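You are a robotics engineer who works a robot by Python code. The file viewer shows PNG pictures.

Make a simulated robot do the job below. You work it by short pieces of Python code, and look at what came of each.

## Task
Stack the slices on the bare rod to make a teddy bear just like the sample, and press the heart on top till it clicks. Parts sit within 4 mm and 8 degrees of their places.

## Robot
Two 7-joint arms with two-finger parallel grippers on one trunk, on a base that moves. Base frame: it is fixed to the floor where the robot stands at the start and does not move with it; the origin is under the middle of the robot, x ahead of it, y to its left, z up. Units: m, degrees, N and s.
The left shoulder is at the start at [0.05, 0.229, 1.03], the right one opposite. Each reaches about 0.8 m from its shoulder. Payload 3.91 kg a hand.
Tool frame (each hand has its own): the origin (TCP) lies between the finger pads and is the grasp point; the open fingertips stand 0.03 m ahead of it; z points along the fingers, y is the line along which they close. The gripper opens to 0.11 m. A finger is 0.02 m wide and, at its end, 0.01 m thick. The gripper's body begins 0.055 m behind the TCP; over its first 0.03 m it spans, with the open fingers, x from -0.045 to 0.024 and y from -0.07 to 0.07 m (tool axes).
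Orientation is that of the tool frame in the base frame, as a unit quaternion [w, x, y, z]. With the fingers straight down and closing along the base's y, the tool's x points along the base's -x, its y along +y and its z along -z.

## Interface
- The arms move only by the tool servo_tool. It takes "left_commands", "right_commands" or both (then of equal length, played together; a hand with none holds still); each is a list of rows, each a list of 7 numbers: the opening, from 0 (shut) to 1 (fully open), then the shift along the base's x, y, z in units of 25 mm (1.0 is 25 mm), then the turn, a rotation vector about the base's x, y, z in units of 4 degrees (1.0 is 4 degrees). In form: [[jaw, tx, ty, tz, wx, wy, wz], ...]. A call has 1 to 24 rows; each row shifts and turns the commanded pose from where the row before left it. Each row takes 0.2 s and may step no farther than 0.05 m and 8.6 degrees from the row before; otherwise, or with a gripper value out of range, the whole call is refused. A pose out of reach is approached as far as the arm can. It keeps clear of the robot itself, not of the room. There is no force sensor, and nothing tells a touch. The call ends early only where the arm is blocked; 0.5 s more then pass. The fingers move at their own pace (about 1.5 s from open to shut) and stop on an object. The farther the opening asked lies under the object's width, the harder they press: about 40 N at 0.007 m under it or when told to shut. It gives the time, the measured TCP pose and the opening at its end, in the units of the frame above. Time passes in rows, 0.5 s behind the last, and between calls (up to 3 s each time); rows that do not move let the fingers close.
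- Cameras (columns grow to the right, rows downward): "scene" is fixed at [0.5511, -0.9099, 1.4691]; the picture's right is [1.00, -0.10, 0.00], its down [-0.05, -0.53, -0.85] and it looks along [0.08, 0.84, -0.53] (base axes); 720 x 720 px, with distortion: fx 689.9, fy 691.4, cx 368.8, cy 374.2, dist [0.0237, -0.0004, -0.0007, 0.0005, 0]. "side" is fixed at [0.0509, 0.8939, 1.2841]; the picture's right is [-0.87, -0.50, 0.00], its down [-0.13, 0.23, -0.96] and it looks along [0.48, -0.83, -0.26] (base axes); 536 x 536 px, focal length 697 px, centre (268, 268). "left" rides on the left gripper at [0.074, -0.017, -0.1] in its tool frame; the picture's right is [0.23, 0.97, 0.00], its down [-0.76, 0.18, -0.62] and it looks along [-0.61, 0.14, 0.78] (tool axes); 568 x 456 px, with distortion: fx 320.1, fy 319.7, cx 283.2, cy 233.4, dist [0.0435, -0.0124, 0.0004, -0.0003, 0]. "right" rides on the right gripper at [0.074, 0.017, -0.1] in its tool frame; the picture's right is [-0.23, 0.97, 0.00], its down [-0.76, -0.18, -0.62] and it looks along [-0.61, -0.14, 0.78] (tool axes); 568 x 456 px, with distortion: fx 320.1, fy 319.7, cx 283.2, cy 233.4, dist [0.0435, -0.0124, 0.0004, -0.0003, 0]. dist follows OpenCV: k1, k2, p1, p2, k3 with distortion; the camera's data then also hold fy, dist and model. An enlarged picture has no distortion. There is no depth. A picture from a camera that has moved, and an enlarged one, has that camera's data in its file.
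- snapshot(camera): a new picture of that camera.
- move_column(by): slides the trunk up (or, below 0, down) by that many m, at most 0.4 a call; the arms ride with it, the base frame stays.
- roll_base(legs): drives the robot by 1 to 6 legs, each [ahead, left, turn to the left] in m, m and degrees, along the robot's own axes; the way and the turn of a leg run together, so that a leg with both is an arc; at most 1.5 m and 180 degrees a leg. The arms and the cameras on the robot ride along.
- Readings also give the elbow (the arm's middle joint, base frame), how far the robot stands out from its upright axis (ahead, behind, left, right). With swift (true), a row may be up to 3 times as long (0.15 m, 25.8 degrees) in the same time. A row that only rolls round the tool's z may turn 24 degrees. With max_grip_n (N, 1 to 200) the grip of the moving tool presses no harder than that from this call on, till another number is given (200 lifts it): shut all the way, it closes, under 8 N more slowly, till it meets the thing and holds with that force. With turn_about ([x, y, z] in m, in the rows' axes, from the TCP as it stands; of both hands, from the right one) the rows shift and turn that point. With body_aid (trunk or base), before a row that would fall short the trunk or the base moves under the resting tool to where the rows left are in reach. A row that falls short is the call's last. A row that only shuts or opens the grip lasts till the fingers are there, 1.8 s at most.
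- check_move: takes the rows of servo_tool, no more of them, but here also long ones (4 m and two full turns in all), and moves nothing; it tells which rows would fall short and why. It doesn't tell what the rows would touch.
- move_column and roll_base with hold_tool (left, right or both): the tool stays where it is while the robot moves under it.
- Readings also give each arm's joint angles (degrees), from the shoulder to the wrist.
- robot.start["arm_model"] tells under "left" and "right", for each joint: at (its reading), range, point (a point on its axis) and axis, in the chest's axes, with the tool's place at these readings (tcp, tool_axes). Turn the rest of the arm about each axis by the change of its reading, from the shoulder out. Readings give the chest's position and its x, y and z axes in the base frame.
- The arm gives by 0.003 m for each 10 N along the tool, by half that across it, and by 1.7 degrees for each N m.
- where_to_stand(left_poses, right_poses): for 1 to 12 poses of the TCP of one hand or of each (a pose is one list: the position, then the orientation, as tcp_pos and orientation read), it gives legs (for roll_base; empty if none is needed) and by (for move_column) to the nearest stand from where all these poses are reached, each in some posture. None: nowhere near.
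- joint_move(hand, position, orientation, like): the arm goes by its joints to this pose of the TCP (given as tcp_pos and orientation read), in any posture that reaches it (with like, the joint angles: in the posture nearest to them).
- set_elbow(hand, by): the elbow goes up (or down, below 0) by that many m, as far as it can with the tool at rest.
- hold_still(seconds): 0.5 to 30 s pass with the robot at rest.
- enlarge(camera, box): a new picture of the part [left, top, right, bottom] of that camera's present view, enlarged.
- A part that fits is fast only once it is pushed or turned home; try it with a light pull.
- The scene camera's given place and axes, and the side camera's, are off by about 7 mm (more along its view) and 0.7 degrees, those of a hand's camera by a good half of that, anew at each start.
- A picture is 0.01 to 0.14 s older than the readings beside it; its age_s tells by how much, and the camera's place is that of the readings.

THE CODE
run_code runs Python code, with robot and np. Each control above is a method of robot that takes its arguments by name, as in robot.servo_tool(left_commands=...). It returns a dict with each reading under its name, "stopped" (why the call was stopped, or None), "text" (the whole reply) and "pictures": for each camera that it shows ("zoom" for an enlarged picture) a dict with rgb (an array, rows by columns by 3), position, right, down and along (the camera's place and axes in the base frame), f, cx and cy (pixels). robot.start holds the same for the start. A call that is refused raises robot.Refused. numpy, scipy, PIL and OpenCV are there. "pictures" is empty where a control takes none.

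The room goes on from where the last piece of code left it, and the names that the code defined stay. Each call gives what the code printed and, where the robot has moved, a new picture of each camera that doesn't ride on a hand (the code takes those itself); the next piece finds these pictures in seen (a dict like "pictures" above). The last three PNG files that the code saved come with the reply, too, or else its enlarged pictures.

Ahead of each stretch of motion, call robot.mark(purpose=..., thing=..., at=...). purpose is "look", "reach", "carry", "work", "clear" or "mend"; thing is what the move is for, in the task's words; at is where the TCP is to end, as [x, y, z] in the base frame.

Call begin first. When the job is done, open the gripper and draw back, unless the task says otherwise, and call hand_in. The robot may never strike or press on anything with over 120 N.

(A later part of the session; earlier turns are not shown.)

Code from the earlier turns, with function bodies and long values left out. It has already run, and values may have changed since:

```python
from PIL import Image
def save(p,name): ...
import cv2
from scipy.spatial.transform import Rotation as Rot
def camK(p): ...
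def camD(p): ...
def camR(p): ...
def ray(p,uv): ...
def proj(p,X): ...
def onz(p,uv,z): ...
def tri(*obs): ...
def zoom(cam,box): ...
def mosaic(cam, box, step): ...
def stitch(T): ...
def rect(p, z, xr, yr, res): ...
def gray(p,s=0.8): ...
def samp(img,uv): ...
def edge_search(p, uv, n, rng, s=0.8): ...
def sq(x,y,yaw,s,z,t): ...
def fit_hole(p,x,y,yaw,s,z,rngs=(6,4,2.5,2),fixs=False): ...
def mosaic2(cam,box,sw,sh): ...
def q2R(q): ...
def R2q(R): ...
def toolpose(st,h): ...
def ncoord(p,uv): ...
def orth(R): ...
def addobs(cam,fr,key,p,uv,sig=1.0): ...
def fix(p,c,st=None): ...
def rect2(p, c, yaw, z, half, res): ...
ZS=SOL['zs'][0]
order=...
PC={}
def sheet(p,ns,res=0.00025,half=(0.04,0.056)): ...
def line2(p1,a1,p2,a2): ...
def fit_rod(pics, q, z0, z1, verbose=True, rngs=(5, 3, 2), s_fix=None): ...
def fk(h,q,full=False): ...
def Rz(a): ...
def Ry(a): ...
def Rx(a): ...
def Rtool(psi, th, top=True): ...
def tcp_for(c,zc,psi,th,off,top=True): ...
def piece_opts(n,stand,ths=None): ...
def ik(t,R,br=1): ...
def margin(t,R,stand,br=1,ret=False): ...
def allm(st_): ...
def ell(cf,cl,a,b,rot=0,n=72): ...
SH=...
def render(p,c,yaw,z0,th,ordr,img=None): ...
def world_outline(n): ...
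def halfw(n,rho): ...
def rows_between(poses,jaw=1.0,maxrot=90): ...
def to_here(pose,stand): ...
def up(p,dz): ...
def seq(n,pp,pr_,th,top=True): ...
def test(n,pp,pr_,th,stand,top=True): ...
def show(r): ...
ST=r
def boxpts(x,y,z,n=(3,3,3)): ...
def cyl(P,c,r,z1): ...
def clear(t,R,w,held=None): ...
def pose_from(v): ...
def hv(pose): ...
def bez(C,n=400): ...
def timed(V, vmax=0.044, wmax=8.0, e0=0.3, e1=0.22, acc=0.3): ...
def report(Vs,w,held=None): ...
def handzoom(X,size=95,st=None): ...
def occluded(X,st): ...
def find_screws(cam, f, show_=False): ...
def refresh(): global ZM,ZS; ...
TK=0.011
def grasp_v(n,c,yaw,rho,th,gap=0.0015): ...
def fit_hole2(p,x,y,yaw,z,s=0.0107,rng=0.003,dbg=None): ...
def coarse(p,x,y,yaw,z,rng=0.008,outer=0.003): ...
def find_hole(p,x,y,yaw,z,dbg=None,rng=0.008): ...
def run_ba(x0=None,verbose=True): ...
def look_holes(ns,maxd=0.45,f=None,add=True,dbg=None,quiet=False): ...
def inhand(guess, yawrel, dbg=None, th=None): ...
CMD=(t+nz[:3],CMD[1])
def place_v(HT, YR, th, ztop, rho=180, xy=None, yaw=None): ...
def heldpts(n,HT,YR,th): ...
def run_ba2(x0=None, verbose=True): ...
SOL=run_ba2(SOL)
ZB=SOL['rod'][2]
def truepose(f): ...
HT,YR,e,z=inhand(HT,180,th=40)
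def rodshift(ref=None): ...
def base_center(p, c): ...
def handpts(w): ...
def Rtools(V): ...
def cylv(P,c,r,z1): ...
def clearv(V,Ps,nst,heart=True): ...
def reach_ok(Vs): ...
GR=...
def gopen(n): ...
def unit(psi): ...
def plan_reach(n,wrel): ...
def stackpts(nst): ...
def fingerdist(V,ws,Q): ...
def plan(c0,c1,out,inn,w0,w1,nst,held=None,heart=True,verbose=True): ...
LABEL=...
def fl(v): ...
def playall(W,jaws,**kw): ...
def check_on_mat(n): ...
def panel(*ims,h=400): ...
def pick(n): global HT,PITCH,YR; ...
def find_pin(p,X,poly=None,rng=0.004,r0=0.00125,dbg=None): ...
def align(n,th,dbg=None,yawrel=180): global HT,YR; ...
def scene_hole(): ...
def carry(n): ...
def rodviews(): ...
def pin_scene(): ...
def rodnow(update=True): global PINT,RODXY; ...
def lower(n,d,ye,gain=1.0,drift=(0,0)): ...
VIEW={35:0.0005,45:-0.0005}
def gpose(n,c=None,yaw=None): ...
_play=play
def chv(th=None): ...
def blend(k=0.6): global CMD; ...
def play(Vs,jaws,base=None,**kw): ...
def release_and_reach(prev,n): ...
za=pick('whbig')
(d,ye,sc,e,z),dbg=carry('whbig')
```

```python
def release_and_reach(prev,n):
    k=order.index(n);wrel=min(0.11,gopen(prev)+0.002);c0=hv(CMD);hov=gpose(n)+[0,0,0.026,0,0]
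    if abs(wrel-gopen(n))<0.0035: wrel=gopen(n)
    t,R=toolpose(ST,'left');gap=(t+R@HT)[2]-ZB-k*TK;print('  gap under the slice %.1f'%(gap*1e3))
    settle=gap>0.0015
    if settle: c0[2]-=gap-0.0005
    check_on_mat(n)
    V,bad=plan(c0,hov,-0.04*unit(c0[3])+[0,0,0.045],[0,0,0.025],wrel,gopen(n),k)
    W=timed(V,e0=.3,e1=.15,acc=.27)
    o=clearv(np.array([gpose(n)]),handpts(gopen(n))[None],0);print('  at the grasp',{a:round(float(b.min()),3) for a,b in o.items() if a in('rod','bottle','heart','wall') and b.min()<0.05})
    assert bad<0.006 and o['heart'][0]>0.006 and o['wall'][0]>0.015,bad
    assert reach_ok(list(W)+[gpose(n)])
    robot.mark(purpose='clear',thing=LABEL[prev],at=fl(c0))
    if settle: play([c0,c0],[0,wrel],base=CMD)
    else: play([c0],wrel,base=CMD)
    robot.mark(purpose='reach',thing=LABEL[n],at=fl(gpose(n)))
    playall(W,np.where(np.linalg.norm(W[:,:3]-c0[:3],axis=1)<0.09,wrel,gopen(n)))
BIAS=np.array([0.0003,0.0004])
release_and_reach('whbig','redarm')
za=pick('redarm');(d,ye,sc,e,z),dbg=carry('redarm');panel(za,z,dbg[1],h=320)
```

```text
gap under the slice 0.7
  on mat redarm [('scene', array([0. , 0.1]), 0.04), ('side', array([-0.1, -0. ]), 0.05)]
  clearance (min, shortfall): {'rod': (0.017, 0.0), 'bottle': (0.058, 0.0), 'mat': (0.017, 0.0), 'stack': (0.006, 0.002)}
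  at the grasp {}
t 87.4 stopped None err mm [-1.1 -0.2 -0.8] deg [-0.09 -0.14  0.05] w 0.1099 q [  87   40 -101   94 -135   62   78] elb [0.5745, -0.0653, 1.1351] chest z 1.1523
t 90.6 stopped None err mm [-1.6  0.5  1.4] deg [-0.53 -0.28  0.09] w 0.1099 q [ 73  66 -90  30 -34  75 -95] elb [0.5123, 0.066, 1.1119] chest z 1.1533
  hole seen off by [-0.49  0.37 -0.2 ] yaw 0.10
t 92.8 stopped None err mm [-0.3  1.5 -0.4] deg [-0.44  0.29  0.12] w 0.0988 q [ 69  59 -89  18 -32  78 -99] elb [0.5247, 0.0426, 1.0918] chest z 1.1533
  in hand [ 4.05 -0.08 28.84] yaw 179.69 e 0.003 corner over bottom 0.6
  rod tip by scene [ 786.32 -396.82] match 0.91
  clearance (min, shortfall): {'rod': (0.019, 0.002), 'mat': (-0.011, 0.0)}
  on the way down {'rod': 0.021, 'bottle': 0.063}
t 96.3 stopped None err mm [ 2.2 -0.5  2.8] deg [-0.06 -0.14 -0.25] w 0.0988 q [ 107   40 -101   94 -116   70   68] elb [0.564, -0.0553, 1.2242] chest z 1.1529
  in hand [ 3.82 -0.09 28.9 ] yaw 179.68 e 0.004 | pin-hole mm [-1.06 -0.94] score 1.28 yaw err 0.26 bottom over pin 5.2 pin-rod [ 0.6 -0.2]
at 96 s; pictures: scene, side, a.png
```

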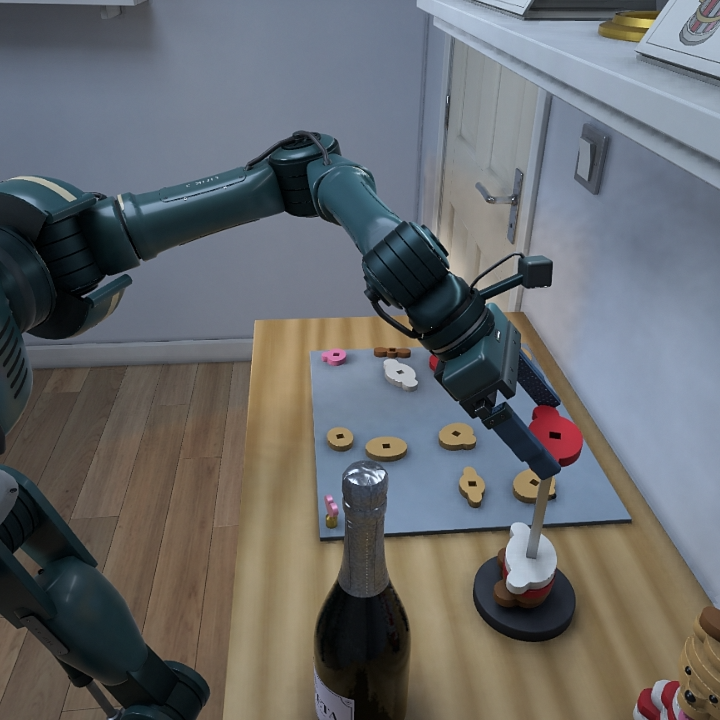

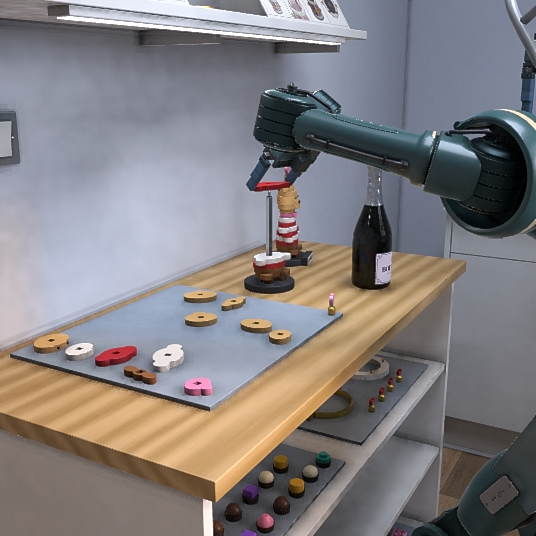

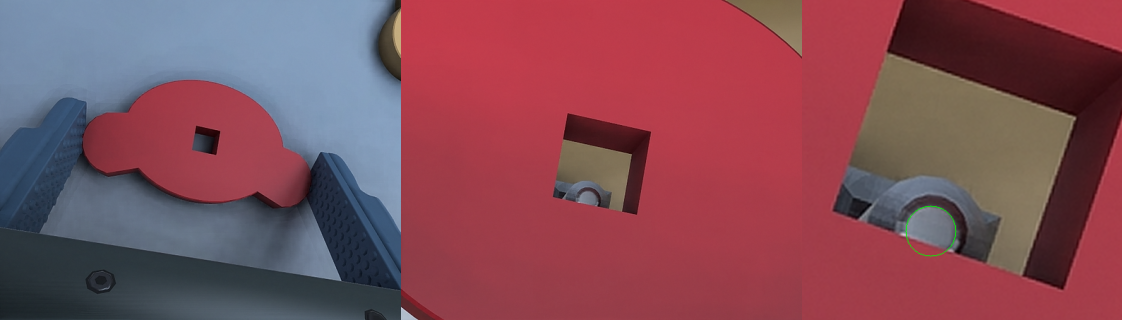

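```python
panel(*lower('redarm',d,ye,gain=0.92),h=320)
```

```text
rows 17
t 99.9 stopped None err mm [-0.9  0.5 -0.7] deg [-0.05  0.01 -0.15] w 0.0988 q [  93   39 -108   94 -133   60   81] elb [0.5753, -0.069, 1.1642] chest z 1.1532
  rod tip by scene [ 785.77 -396.37] match 0.90
at 100 s; pictures: scene, side, a.png
```

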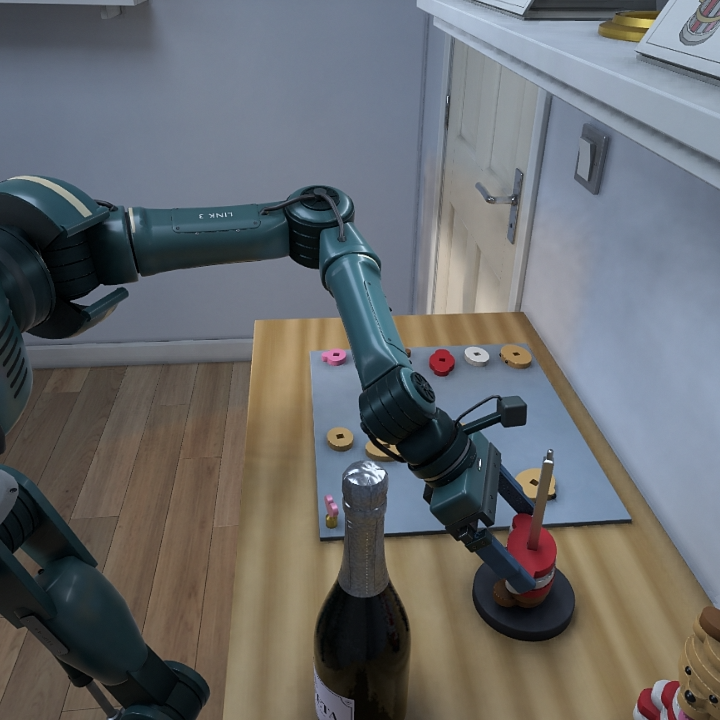

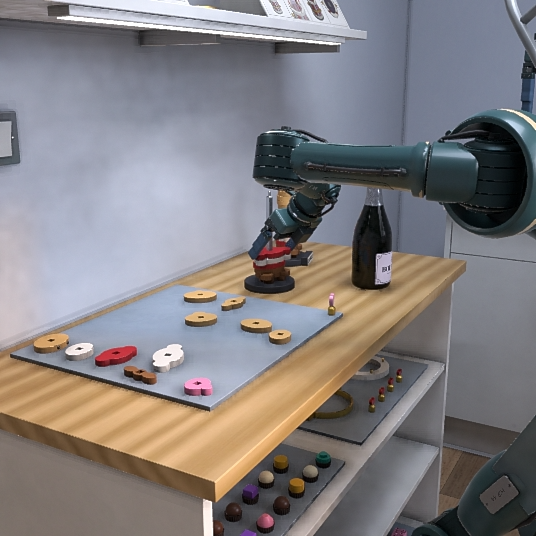

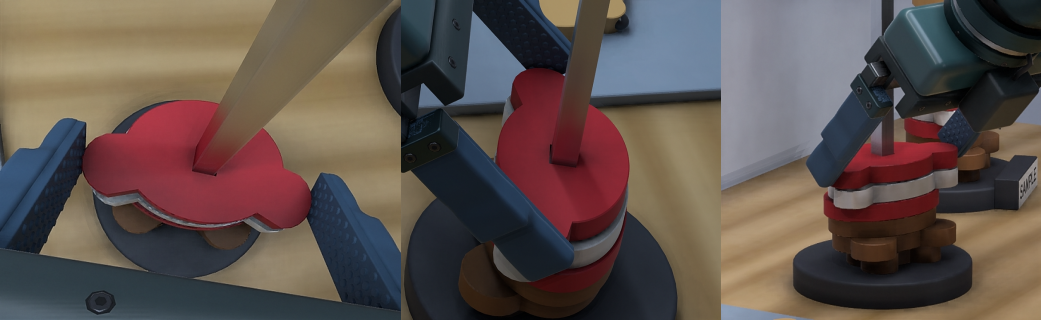

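```python
GR['wharm']=(180,90,42)
def matclear(n):
    k=order.index(n)
    if k==16: return
    O=np.vstack([world_outline(m) for m in order[k+1:]]);Q=np.c_[O,np.full(len(O),ZS)]
    print('  fingers to neighbours',fingerdist(np.array([gpose(n)]),np.array([gopen(n)]),Q).round(4))
for n in order[6:]: print(n,end='');matclear(n)
release_and_reach('redarm','wharm')
za=pick('wharm');(d,ye,sc,e,z),dbg=carry('wharm');panel(za,z,dbg[1],h=320)
```

```text
wharm  fingers to neighbours [0.0142]
redsh  fingers to neighbours [0.0238]
whel  fingers to neighbours [0.0265]
pink  fingers to neighbours [0.0472]
tanS  fingers to neighbours [0.0112]
snout  fingers to neighbours [0.0356]
nose  fingers to neighbours [0.0284]
eyes  fingers to neighbours [0.1036]
tanel  fingers to neighbours [0.0645]
tears  fingers to neighbours [0.2785]
bears  gap under the slice -0.1
  on mat wharm [('scene', array([-1.6,  0.1]), 0.27), ('side', array([-0.1, -0.1]), 0.04)]
  clearance (min, shortfall): {'rod': (0.021, 0.0), 'bottle': (0.059, 0.0), 'mat': (0.017, 0.0), 'stack': (0.005, 0.003)}
  at the grasp {}
t 100.5 stopped None err mm [-0.6  0.1 -0.5] deg [ 0.01 -0.   -0.  ] w 0.1103 q [  93   39 -108   94 -133   60   81] elb [0.5754, -0.0711, 1.1607] chest z 1.1533
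t 104.0 stopped None err mm [-0.7 -0.9  0.2] deg [-0.2  -0.07 -0.08] w 0.0622 q [ 110  101 -125   74  -46   65  -86] elb [0.3666, 0.1764, 1.1289] chest z 1.1519
  hole seen off by [ 0.84  0.32 -0.01] yaw -0.33
t 106.2 stopped None err mm [-0.1  1.1  0.5] deg [-0.2   0.09 -0.34] w 0.0469 q [ 101   97 -125   70  -36   61  -94] elb [0.3818, 0.1689, 1.137] chest z 1.1524
  in hand [-3.34 -0.19 23.65] yaw 270.07 e 0.002 corner over bottom 1.8
  rod tip by scene [ 785.77 -396.37] match 0.90
  clearance (min, shortfall): {'rod': (0.015, 0.002), 'shelf': (0.05, 0.0), 'mat': (-0.011, 0.0)}
  on the way down {'rod': 0.016}
t 110.0 stopped None err mm [ 0.6 -2.2 -0.7] deg [-0.2   0.31 -0.01] w 0.0469 q [ 101   30 -100   39  -40   83  -75] elb [0.5724, -0.113, 1.1994] chest z 1.152
  in hand [-3.32 -0.15 23.62] yaw 270.05 e 0.003 | pin-hole mm [-1.83  2.13] score 2.57 yaw err 0.03 bottom over pin 3.1 pin-rod [-0.3  1. ]
at 110 s; pictures: scene, side, a.png
```

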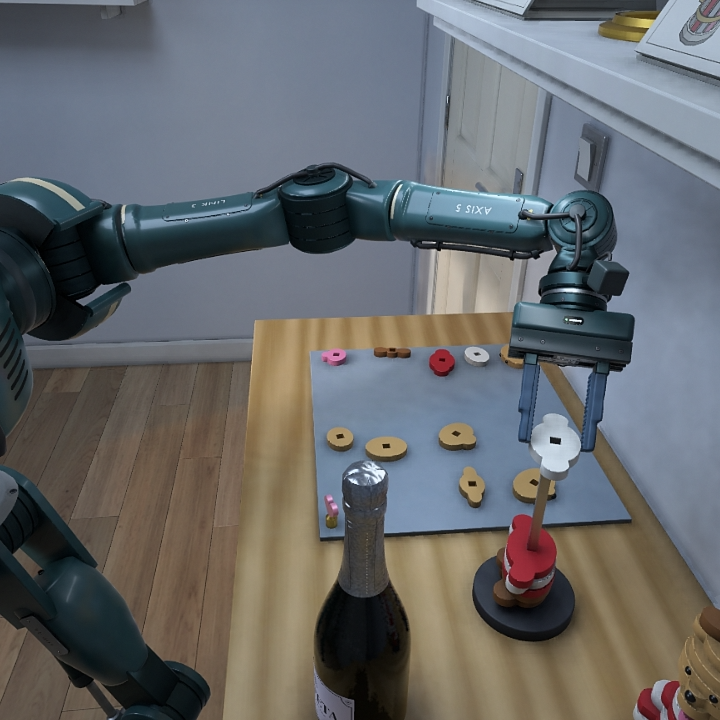

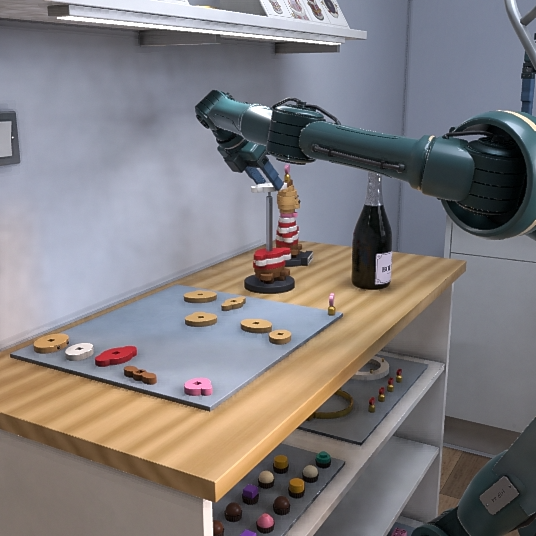

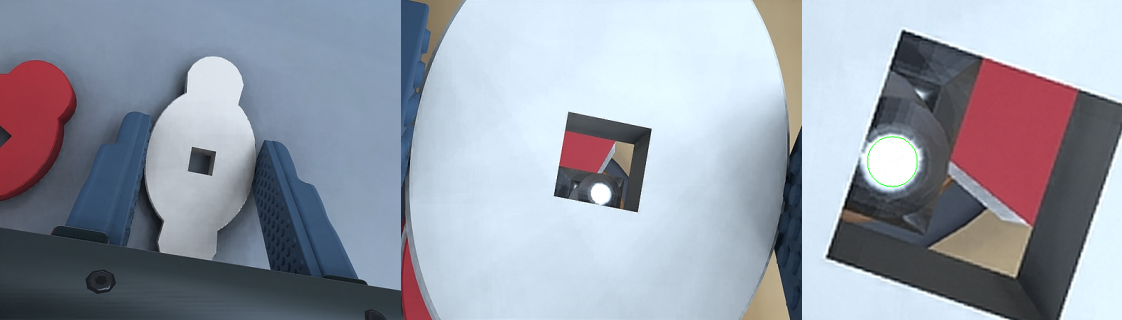

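```python
ZSH=fix(zoom('side',[245,150,335,240]),'side');ZHD=fix(zoom('side',[287,260,377,350]),'side')
zq=scene_hole()
a_=lower('wharm',d,ye,gain=0.92)
panel(*a_,h=320)
Image.fromarray(np.hstack([cv2.resize(ZSH['rgb'][50:230,190:330],None,fx=3,fy=3,interpolation=cv2.INTER_CUBIC),cv2.resize(ZHD['rgb'][170:350,195:335],None,fx=3,fy=3,interpolation=cv2.INTER_CUBIC)])).save('b.png')
```

```text
scene: rod-hole [-1.58  2.7 ] yaw -18.6 e 0.022
  rows 16
t 113.4 stopped None err mm [-0.6  0.3 -1.9] deg [-0.22  0.16  0.01] w 0.0469 q [  88   32 -100   42  -40   72  -84] elb [0.5757, -0.1068, 1.1356] chest z 1.1541
  rod tip by scene [ 785.47 -395.62] match 0.98
at 113 s; pictures: scene, side, a.png, b.png
```

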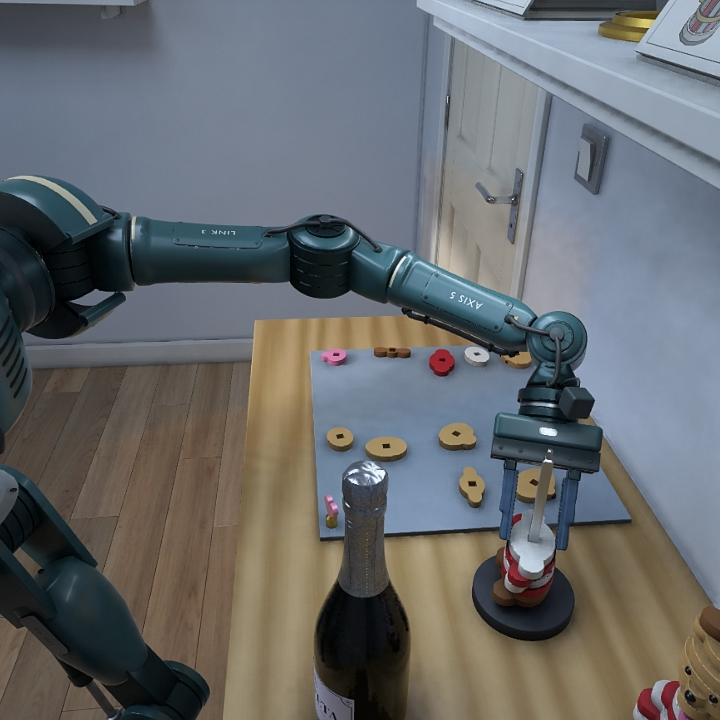

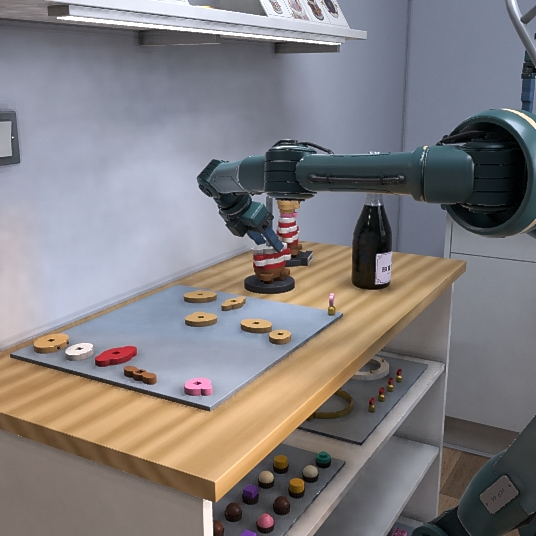

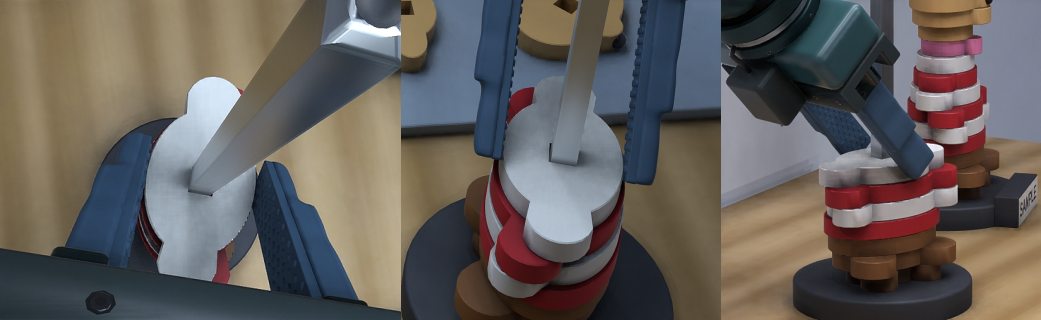

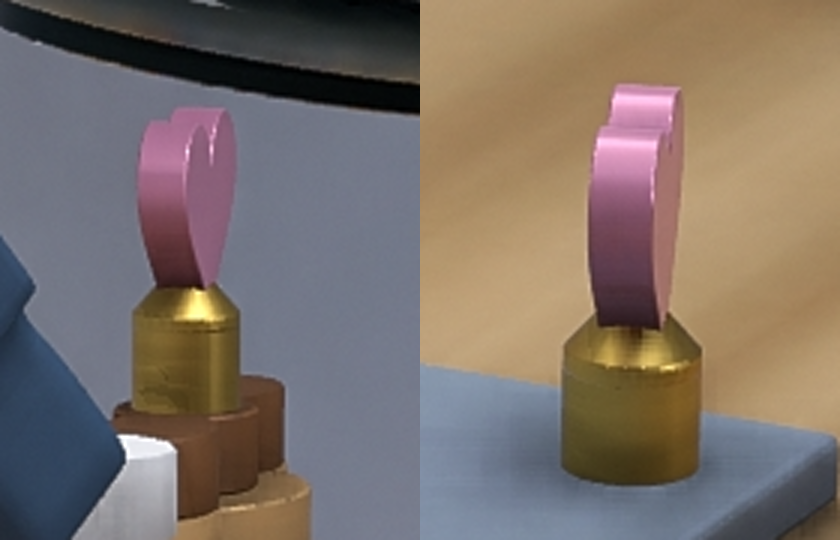

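```python
release_and_reach('wharm','redsh')
za=pick('redsh');(d,ye,sc,e,z),dbg=carry('redsh');panel(za,z,dbg[1],h=320)
```

```text
gap under the slice -1.2
  on mat redsh [('scene', array([0. , 0.2]), 0.05), ('side', array([-0. , -0.1]), 0.08)]
  clearance (min, shortfall): {'rod': (0.024, 0.004), 'mat': (0.017, 0.0), 'stack': (0.006, 0.001)}
  at the grasp {}
t 114.2 stopped None err mm [ 1.1  1.1 -2. ] deg [-0.11  0.15  0.27] w 0.0638 q [  87   32 -100   42  -40   72  -84] elb [0.5785, -0.1039, 1.1368] chest z 1.154
t 117.8 stopped None err mm [-0.8  0.4  1.9] deg [-0.36 -0.3  -0.14] w 0.09 q [  99   98 -114   84  -90   40    1] elb [0.38, 0.1717, 1.1384] chest z 1.1512
  hole seen off by [-0.7  -0.5   0.03] yaw -0.16
t 120.1 stopped None err mm [-0.   0.7  0.8] deg [-0.44  0.07 -0.16] w 0.0749 q [  96   96 -117   83  -88   34    1] elb [0.3909, 0.1648, 1.1413] chest z 1.1512
  in hand [-4.7  -0.14 22.49] yaw 180.00 e 0.001 corner over bottom 1.8
  rod tip by scene [ 785.47 -395.67] match 0.90
  clearance (min, shortfall): {'rod': (0.005, 0.002), 'mat': (-0.012, 0.0)}
  on the way down {'rod': 0.013, 'shelf': 0.062}
t 123.8 stopped None err mm [ 0.1 -0.3 -1.7] deg [-0.52 -0.43  0.01] w 0.0749 q [ 109   36 -102   84 -105   71   59] elb [0.5638, -0.0745, 1.2308] chest z 1.1526
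  in hand [-4.64 -0.16 22.42] yaw 179.96 e 0.005 | pin-hole mm [-1.01 -0.92] score 2.42 yaw err 0.03 bottom over pin 2.5 pin-rod [ 0.3 -0.7]
at 124 s; pictures: scene, side, a.png
```

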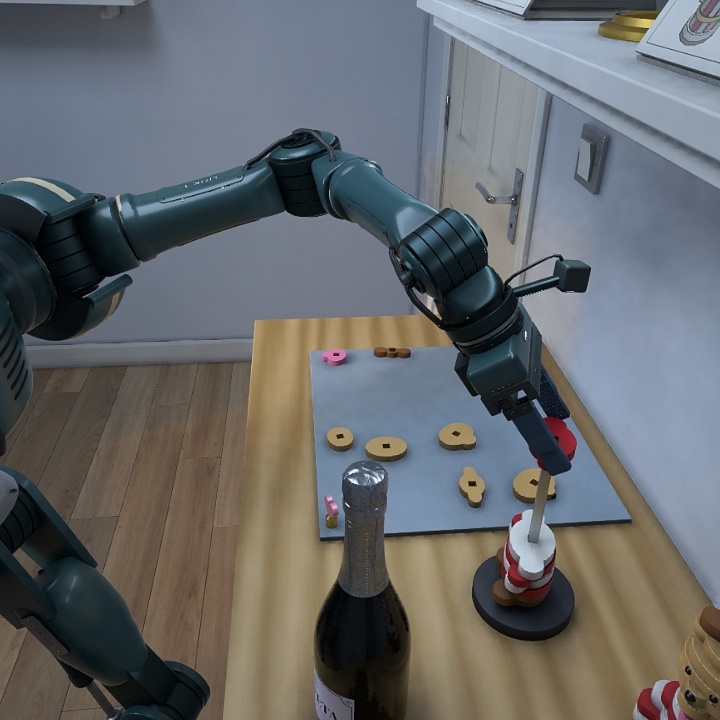

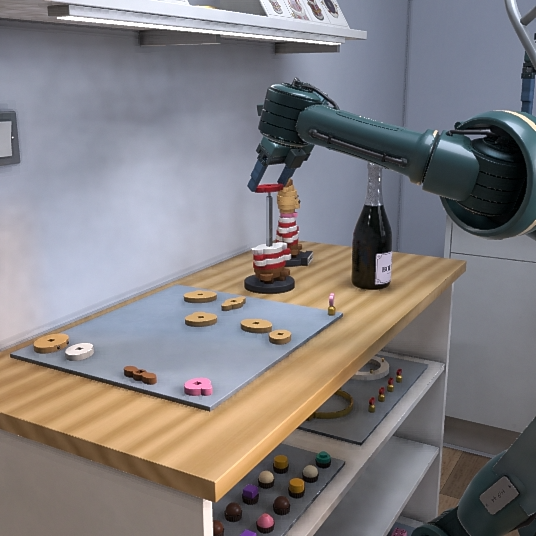

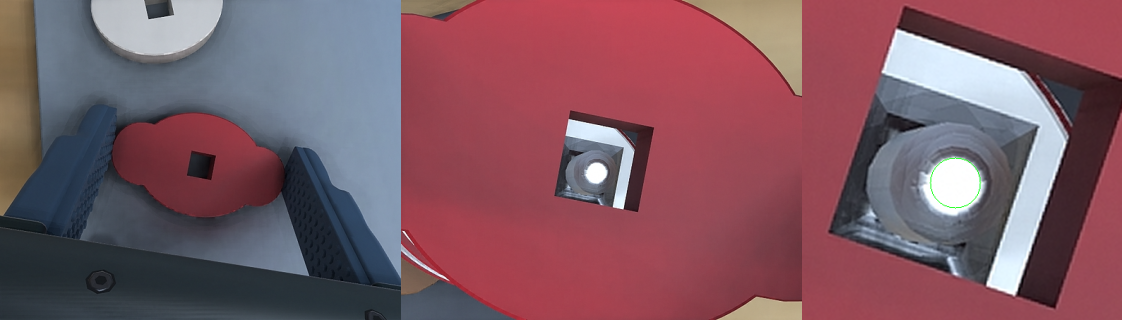

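```python
def outline_off(n):
    # offsets of the held slice's rim from the model, front and back, in mm
    th=GR[n][2];Rn=Rtool(0,th);H=Rn@HT;z=fix(zoom('left',[140,50,440,291]),'left',(np.zeros(3),Rn))
    out=[]
    for j,E in enumerate(SH[n]):
        Q=E@Rz(np.radians(YR))[:2,:2].T;N_=np.roll(Q,-1,0)-np.roll(Q,1,0);N_=np.c_[N_[:,1],-N_[:,0]];N_/=np.linalg.norm(N_,axis=1)[:,None]
        keep=np.ones(len(Q),bool)
        for i,F in enumerate(SH[n]):
            if i!=j: keep&=np.array([cv2.pointPolygonTest((F*1e3).astype(np.float32),(float(a),float(b)),True)<-1 for a,b in E*1e3])
        P=np.c_[Q+H[:2],np.full(len(Q),H[2])][keep];Nn=np.c_[N_,0*N_[:,0]][keep];uv=proj(z,P);nn=proj(z,P+Nn*0.001)-uv;s=np.linalg.norm(nn,axis=1)
        e,g=edge_search(z,uv,nn/s[:,None],7);out+=list(((e-uv)*nn).sum(1)/s**2)
    return np.array(out)
def put(n,d,ye,sc):
    assert sc>1.0 and np.linalg.norm(d)<0.004 and abs(ye)<1.5
    a=outline_off(n);w=ST['left_gripper_width']
    ims=lower(n,d,ye,gain=0.92);b=outline_off(n);m=np.median(abs(a-b))
    t,R=toolpose(ST,'left');gap=(t+R@HT)[2]-ZB-(order.index(n)+1)*TK
    print('  rim moved %.2f mm, gap %.1f'%(m,gap*1e3))
    if not(m<0.5 and abs(w-ST['left_gripper_width'])<0.001 and abs(gap)<0.004):
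        panel(*ims);raise RuntimeError('look before letting go')
    return ims
def step(prev,n):
    global d,ye,sc
    ims=put(prev,d,ye,sc);panel(*ims,h=300)
    release_and_reach(prev,n)
    za=pick(n);(d,ye,sc,e,z),dbg=carry(n);panel(ims[0],ims[1],za,dbg[1],h=300)
BIAS=np.array([0.0,0.0002])
step('redsh','whel')
```

```text
rows 15
t 127.1 stopped None err mm [0.3 0.7 1.3] deg [ 0.11 -0.16  0.05] w 0.0749 q [  98   36 -107   86 -116   61   68] elb [0.577, -0.0827, 1.182] chest z 1.1531
  rod tip by scene [ 785.67 -396.12] match 0.86
  rim moved 0.23 mm, gap 1.9
  gap under the slice 1.9
  on mat whel [('scene', array([0. , 0.1]), 0.03), ('side', array([-0.1, -0.1]), 0.09)]
  clearance (min, shortfall): {'rod': (0.014, 0.002), 'mat': (0.017, 0.0), 'stack': (0.002, 0.0)}
  at the grasp {}
t 127.9 stopped None err mm [-0.3 -1.2  1.1] deg [-0.12 -0.01  0.09] w 0.0919 q [  98   36 -107   86 -116   61   68] elb [0.5736, -0.0798, 1.1818] chest z 1.1531
t 131.3 stopped None err mm [-0.2  2.2 -2.8] deg [-0.3  -0.23 -0.34] w 0.0679 q [  90   84 -108   70 -103   41   34] elb [0.449, 0.1357, 1.1482] chest z 1.1563
  hole seen off by [-0.71  0.95 -1.89] yaw 0.14
t 133.4 stopped None err mm [ 1.4 -0.6 -0.4] deg [-0.28 -0.26 -0.09] w 0.0527 q [  86   82 -110   69 -103   37   37] elb [0.4533, 0.1299, 1.1445] chest z 1.1563
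  in hand [-5.15 -0.13 22.26] yaw 179.87 e 0.003 corner over bottom 1.9
  rod tip by scene [ 785.72 -396.07] match 0.90
  clearance (min, shortfall): {'rod': (0.013, 0.002), 'shelf': (0.052, 0.0), 'mat': (-0.011, 0.0)}
  on the way down {'rod': 0.013, 'shelf': 0.061}
t 137.5 stopped None err mm [ 1.  -0.6  0.5] deg [ 0.02 -0.04 -0.09] w 0.0527 q [ 104   36  -95   83 -108   74   58] elb [0.5684, -0.0774, 1.2179] chest z 1.1552
  in hand [-5.11 -0.15 22.21] yaw 179.86 e 0.004 | pin-hole mm [-1.32  0.78] score 2.54 yaw err 0.10 bottom over pin 3.9 pin-rod [0.3 0.8]
at 137 s; pictures: scene, side, a.png
```

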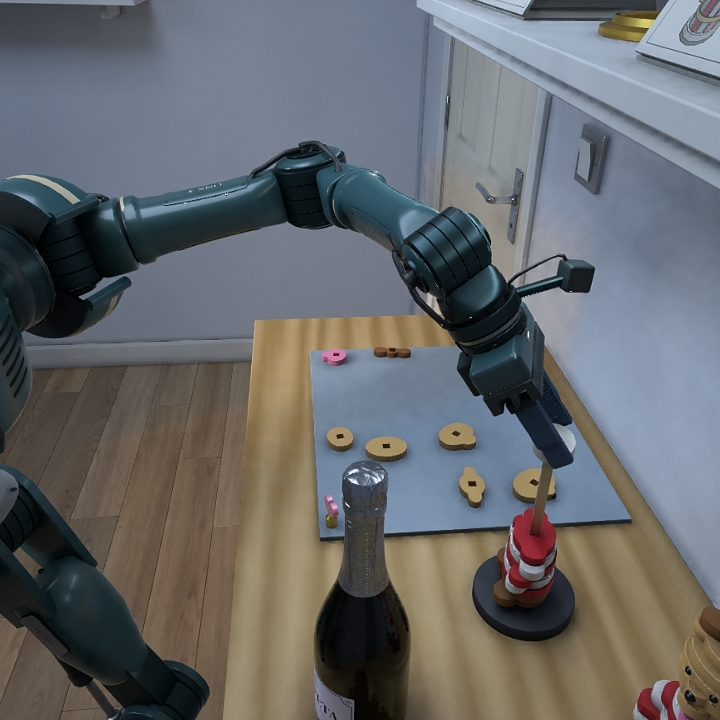

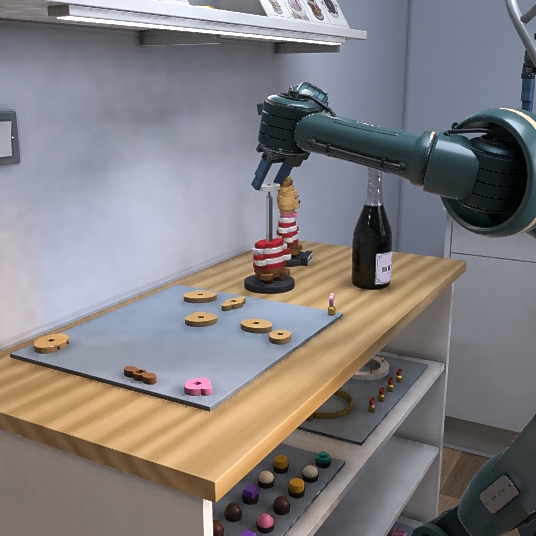

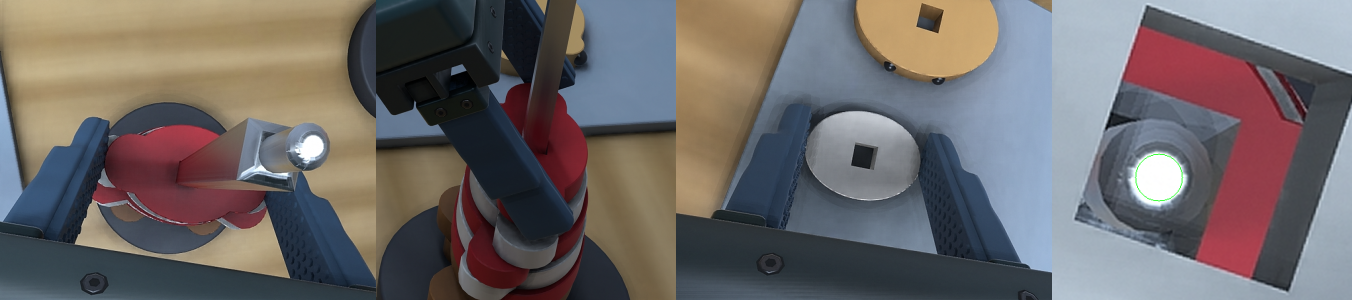

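```python
VIEW[35]=0.0
step('whel','pink')
```

```text
rows 15
t 140.8 stopped None err mm [-0.2 -0.2  0.2] deg [-0.09 -0.02 -0.23] w 0.0527 q [  93   37  -99   86 -118   65   65] elb [0.5736, -0.074, 1.1679] chest z 1.1552
  rod tip by scene [ 785.77 -396.07] match 0.86
  rim moved 0.21 mm, gap 0.8
  gap under the slice 0.8
  on mat pink [('scene', array([0. , 0.2]), 0.06), ('side', array([-0. , -0.1]), 0.06)]
  clearance (min, shortfall): {'rod': (0.014, 0.003), 'mat': (0.017, 0.0), 'stack': (0.002, 0.0)}
  at the grasp {}
t 141.4 stopped None err mm [-0.1 -0.1 -0.1] deg [ 0.02 -0.04 -0.19] w 0.0698 q [  93   37  -99   86 -118   65   65] elb [0.5736, -0.074, 1.1679] chest z 1.1552
t 145.3 stopped None err mm [-0.1  0.9  1. ] deg [-0.38 -0.24 -0.18] w 0.0558 q [  91  133 -108  116  -99   40    2] elb [0.1961, 0.1851, 1.1421] chest z 1.1518
  hole seen off by [0.98 0.4  0.46] yaw -0.19
t 147.5 stopped None err mm [-0.9 -0.1 -0.1] deg [-0.38 -0.24 -0.17] w 0.0408 q [  92  131 -113  114 -103   35    4] elb [0.2053, 0.1838, 1.1392] chest z 1.1518
  in hand [-4.32 -0.14 21.64] yaw 179.91 e 0.003 corner over bottom 0.9
  rod tip by scene [ 785.72 -396.07] match 0.91
  clearance (min, shortfall): {'rod': (0.004, 0.001), 'mat': (-0.01, 0.0)}
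  on the way down {'rod': 0.013, 'shelf': 0.062}
t 151.5 stopped None err mm [-2.7  1.6  1.5] deg [-0.26 -0.21 -0.  ] w 0.0408 q [ 100   37  -88   85 -112   78   57] elb [0.5705, -0.0757, 1.198] chest z 1.1521
  in hand [-4.25 -0.17 21.54] yaw 179.89 e 0.005 | pin-hole mm [ 1.27 -1.11] score 2.73 yaw err 0.02 bottom over pin 4.7 pin-rod [-1.2  1.2]
at 151 s; pictures: scene, side, a.png
```

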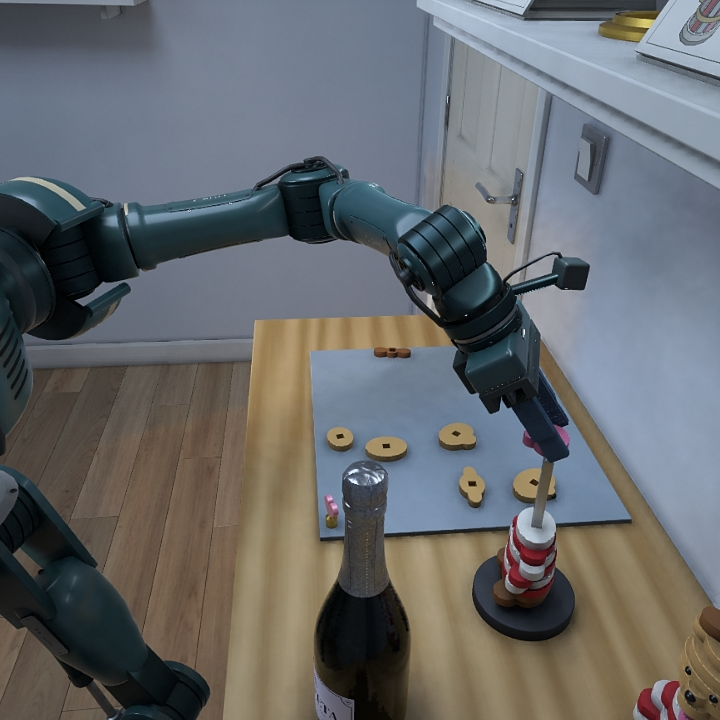

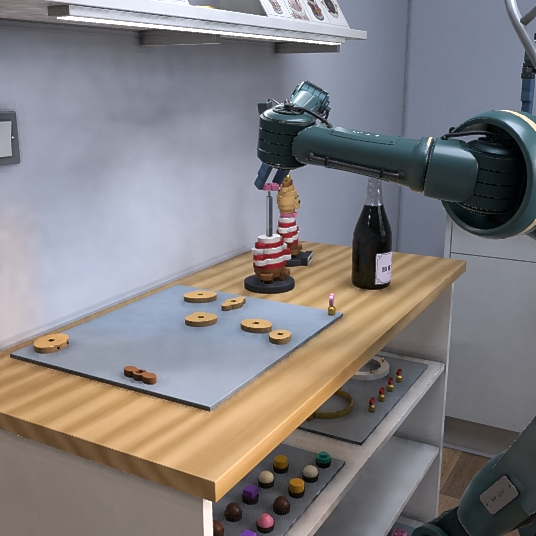

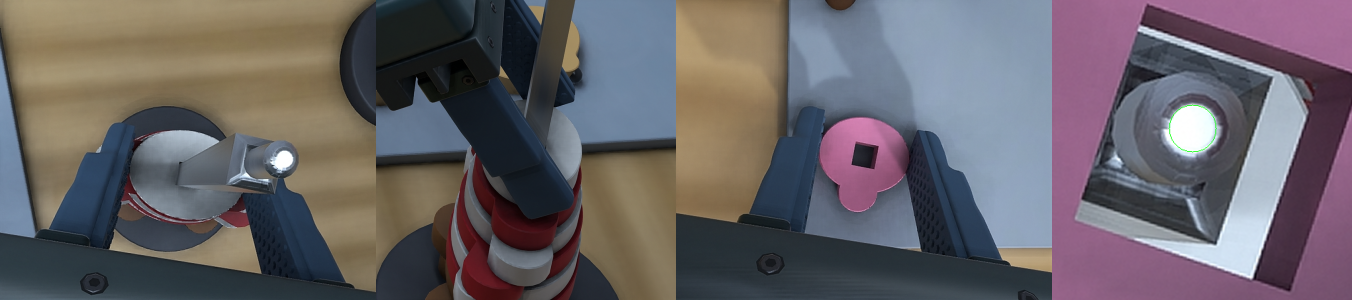

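```python
GR['tanS']=(0,180,28);VIEW[28]=0.001
step('pink','tanS')
```

```text
rows 14
t 154.5 stopped None err mm [ 0.2  0.6 -2.2] deg [-0.24 -0.33  0.23] w 0.0405 q [  90   38  -93   86 -121   69   63] elb [0.5733, -0.0733, 1.1508] chest z 1.156
  rod tip by scene [ 786.47 -396.22] match 0.85
  rim moved 0.71 mm, gap -1.5
Traceback (most recent call last):
  File "code60", line 3, in <module>
    step('pink','tanS')
    ~~~~^^^^^^^^^^^^^^^
  File "code58", line 25, in step
    ims=put(prev,d,ye,sc);panel(*ims,h=300)
  File "code58", line 21, in put
    panel(*ims);raise RuntimeError('look before letting go')
                ^^^^^^^^^^^^^^^^^^^^^^^^^^^^^^^^^^^^^^^^^^^^
RuntimeError: look before letting go
at 155 s; pictures: scene, side, a.png
```

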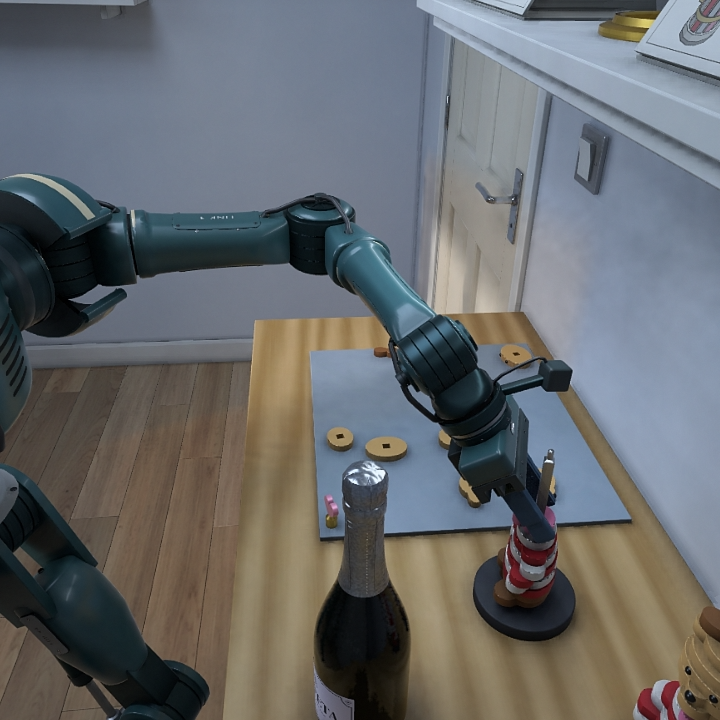

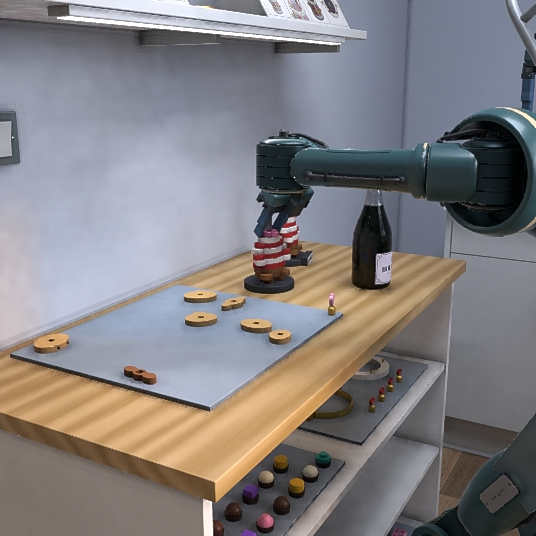

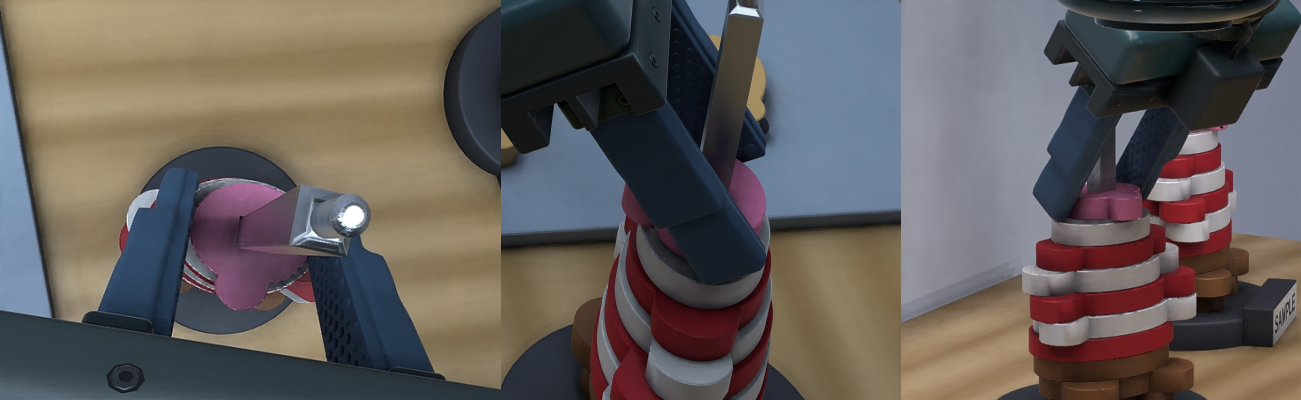

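```python
def release_and_reach(prev,n):
    k=order.index(n);wrel=min(0.11,gopen(prev)+0.002);c0=hv(CMD);hov=gpose(n)+[0,0,0.026,0,0]
    if abs(wrel-gopen(n))<0.0035: wrel=gopen(n)
    t,R=toolpose(ST,'left');gap=(t+R@HT)[2]-ZB-k*TK
    settle=gap>0.0015
    if settle: c0[2]-=gap-0.0005
    if gap<-0.0008: c0[2]+=-gap
    check_on_mat(n)
    V,bad=plan(c0,hov,-0.04*unit(c0[3])+[0,0,0.045],[0,0,0.025],wrel,gopen(n),k)
    W=timed(V,e0=.3,e1=.15,acc=.27)
    o=clearv(np.array([gpose(n)]),handpts(gopen(n))[None],0);print('  at the grasp',{a:round(float(b.min()),3) for a,b in o.items() if a in('rod','bottle','heart','wall') and b.min()<0.05})
    assert bad<0.006 and o['heart'][0]>0.006 and o['wall'][0]>0.015,bad
    assert reach_ok(list(W)+[gpose(n)])
    robot.mark(purpose='clear',thing=LABEL[prev],at=fl(c0))
    if settle: play([c0,c0],[0,wrel],base=CMD)
    elif gap<-0.0008: play([c0,c0],wrel,base=CMD)
    else: play([c0],wrel,base=CMD)
    robot.mark(purpose='reach',thing=LABEL[n],at=fl(gpose(n)))
    playall(W,np.where(np.linalg.norm(W[:,:3]-c0[:3],axis=1)<0.09,wrel,gopen(n)))
ENDGAP=0.0009
release_and_reach('pink','tanS')
za=pick('tanS');(d,ye,sc,e,z),dbg=carry('tanS');panel(za,z,dbg[1],h=300)
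```

```text
on mat tanS [('scene', array([0. , 0.1]), 0.04), ('side', array([-0.1, -0. ]), 0.05)]
  clearance (min, shortfall): {'rod': (0.013, 0.001), 'mat': (0.017, 0.0), 'stack': (0.005, 0.0)}
  at the grasp {}
t 155.1 stopped None err mm [0.5 0.4 0.9] deg [-0.24 -0.33  0.23] w 0.0597 q [  90   38  -92   86 -121   69   63] elb [0.5763, -0.0759, 1.155] chest z 1.156
t 157.8 stopped None err mm [ 0.3 -1.5 -0.3] deg [-0.05 -0.27 -0.34] w 0.0597 q [  78   91  -98  140 -134   78   94] elb [0.4136, 0.157, 1.1479] chest z 1.1527
  hole seen off by [-0.63  0.11 -0.29] yaw -0.14
t 159.8 stopped None err mm [-0.4 -0.6  0.3] deg [ 0.19 -0.39 -0.01] w 0.0448 q [  74   89 -100  138 -139   75   98] elb [0.4197, 0.1505, 1.148] chest z 1.1527
  in hand [-4.72 -0.17 22.15] yaw 179.69 e 0.002 corner over bottom 1.6
  rod tip by scene [ 786.42 -396.22] match 0.91
  clearance (min, shortfall): {'rod': (0.012, 0.001), 'shelf': (0.038, 0.0), 'mat': (-0.011, 0.0)}
  on the way down {'rod': 0.007, 'shelf': 0.047}
t 163.0 stopped None err mm [-0.6 -1.5  0.5] deg [-0.06 -0.12 -0.19] w 0.0448 q [ 100   33  -86   75 -106   83   50] elb [0.5709, -0.0978, 1.1978] chest z 1.1486
  in hand [-4.66 -0.18 22.15] yaw 179.69 e 0.007 | pin-hole mm [-1.37  0.79] score 3.23 yaw err 0.19 bottom over pin 3.9 pin-rod [-0.7 -0.3]
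at 163 s; pictures: scene, side, a.png
```

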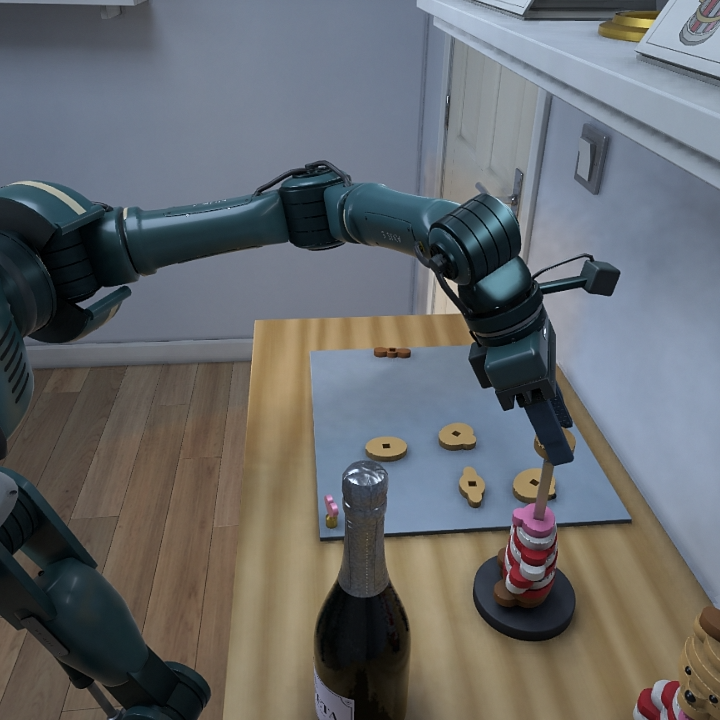

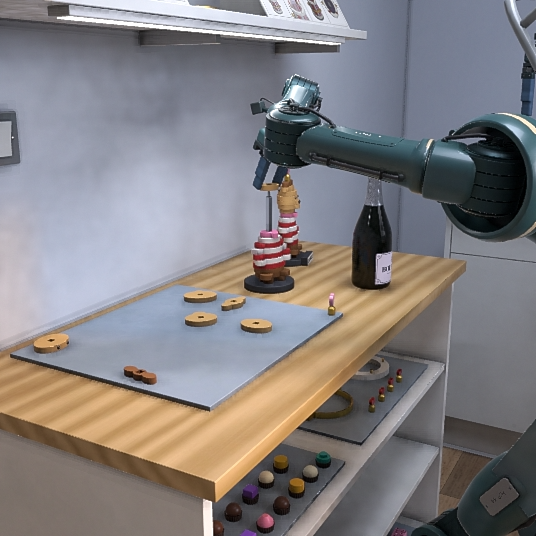

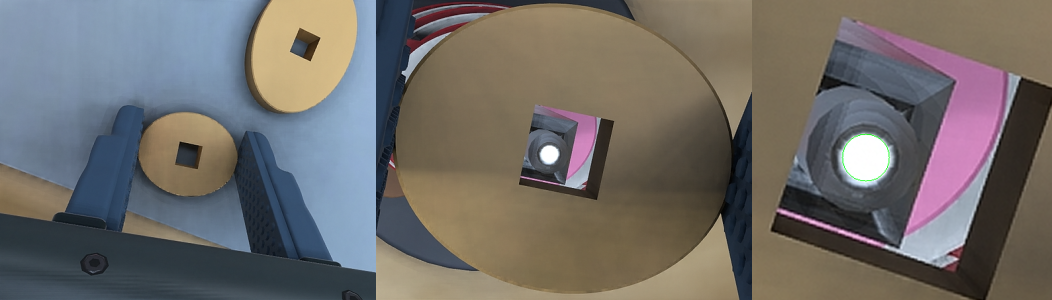

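```python
def span(n):
    rho=GR[n][1];P=np.vstack(SH[n])[:,1 if rho==180 else 0];lo,hi=P.min(),P.max()
    if n=='nose' and rho!=180: hi=0.0335
    return lo,hi
def gopen(n):
    lo,hi=span(n);return min(0.11,hi-lo+0.014)
def gpose(n,c=None,yaw=None):
    flip,rho,th=GR[n];c=PC[n]['c'] if c is None else c;yaw=(PC[n]['yaw'] if yaw is None else yaw)+np.radians(flip)
    if rho!=180: c=c+sum(span(n))/2*np.array([np.cos(yaw),np.sin(yaw)])
    v=grasp_v(n,c,yaw,rho,th,gap=0.0018)
    if n in('snout','nose'): v[:3]-=0.001*unit(v[3])
    return v
def pick(n):
    global HT,YR
    flip,rho,th=GR[n];t,R=toolpose(ST,'left');X=np.r_[PC[n]['c'],ZS]
    z=handzoom(X,size=110);q,e=find_hole(z,X[0],X[1],PC[n]['yaw'],ZS)
    assert e<0.03 and abs(q[3]-0.0107)<0.00025,(q,e)
    H=np.r_[q[:2],ZS];H=z['position']+(H-z['position'])*SOL['hs'][0]/q[3]
    print('  hole seen off by',((H-X)*1e3).round(2),'yaw %.2f'%np.degrees(q[2]-PC[n]['yaw']))
    assert np.linalg.norm((H-X)[:2])<0.004
    c0=hv(CMD);v=hv((t,R));gv=gpose(n,H[:2],q[2]);gv[2]+=H[2]-ZS
    gv[:3]+=CMD[0]-t;gv[3]=c0[3]+(gv[3]-v[3]+180)%360-180
    W=[c0+(gv-c0)*np.array([a,a,b,a,a]) for a,b in((.5,.25),(.9,.58),(1,.85),(1,.97),(1,1))]
    w=gopen(n);r=play(W+[gv],[w]*4+[w-0.004,0],base=CMD,max_grip_n=22)
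    t,R=toolpose(ST,'left');g=gpose(n);HT,YR,e,z=inhand(Rtool(g[3],th).T@(X-g[:3]),-rho,th=th)
    YR%=360;print('  in hand',(HT*1e3).round(2),'yaw %.2f'%YR,'e %.3f'%e,'corner over bottom %.1f'%((Rtool(0,th)@([-.01,0,.03]-HT))[2]*1e3+TK*1e3))
    lo,hi=span(n);za=fix(zoom('left',[100,40,480,345]),'left',ST)
    if not(e<0.03 and abs(r['left_gripper_width']-(hi-lo-0.0015))<0.0045 and abs(YR-(-rho%360))<3):
        panel(za);raise RuntimeError('look at the grip')
    return za
def put(n,d,ye,sc):
    assert sc>1.0 and np.linalg.norm(d)<0.004 and abs(ye)<1.5
    a=outline_off(n);w=ST['left_gripper_width']
    ims=lower(n,d,ye,gain=0.92);b=outline_off(n);m=np.percentile(abs(a-b),30)
    t,R=toolpose(ST,'left');gap=(t+R@HT)[2]-ZB-(order.index(n)+1)*TK
    print('  rim moved %.2f mm, gap %.1f'%(m,gap*1e3))
    if not(m<0.4 and abs(w-ST['left_gripper_width'])<0.001 and abs(gap)<0.004):
        panel(*ims);raise RuntimeError('look before letting go')
    return ims
GR['snout']=(0,90,40);GR['nose']=(0,90,40);VIEW[40]=-0.001
step('tanS','snout')
```

```text
rows 13
t 165.9 stopped None err mm [-0.  -0.4  1.7] deg [ 0.07 -0.03 -0.36] w 0.0448 q [  92   34  -89   79 -112   75   54] elb [0.5776, -0.09, 1.1543] chest z 1.1486
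  rod tip by scene [ 786.52 -396.27] match 0.80
  rim moved 0.20 mm, gap 2.6
  on mat snout [('scene', array([0. , 0.2]), 0.04), ('side', array([-0. , -0.1]), 0.08)]
  clearance (min, shortfall): {'rod': (0.007, 0.001), 'mat': (0.017, 0.0), 'stack': (0.008, 0.003)}
  at the grasp {}
t 166.6 stopped None err mm [-0.   0.1 -0.8] deg [ 0.07 -0.03 -0.36] w 0.0618 q [  91   35  -89   79 -112   75   55] elb [0.5774, -0.0886, 1.1581] chest z 1.1486
t 169.5 stopped None err mm [ 0.1  2.  -0.2] deg [ 0.13 -0.03 -0.32] w 0.0689 q [  83   61  -98   98 -133   91  113] elb [0.5271, 0.0468, 1.1232] chest z 1.149
  hole seen off by [-0.42  1.51  0.77] yaw 0.04
t 171.9 stopped None err mm [ 0.   0.1 -1.7] deg [ 0.12 -0.12 -0.16] w 0.0538 q [  80   60  -99   97 -135   89  115] elb [0.5336, 0.041, 1.1154] chest z 1.149
  in hand [-2.49 -4.64 23.6 ] yaw 269.89 e 0.002 corner over bottom 1.3
  rod tip by scene [ 786.42 -396.22] match 0.91
  clearance (min, shortfall): {'rod': (0.003, 0.001), 'shelf': (0.051, 0.0), 'mat': (-0.01, 0.0)}
  on the way down {'rod': 0.016, 'shelf': 0.069}
t 177.0 stopped None err mm [-0.9 -0.8  0.6] deg [-0.    0.22 -0.04] w 0.0538 q [ 94  31 -77  42 -61  89 -68] elb [0.5752, -0.1086, 1.1695] chest z 1.1482
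  in hand [-2.71 -4.65 23.65] yaw 269.92 e 0.003 | pin-hole mm [-0.32 -0.14] score 2.64 yaw err 0.02 bottom over pin 3.7 pin-rod [-0.4  0.2]
at 177 s; pictures: scene, side, a.png
```

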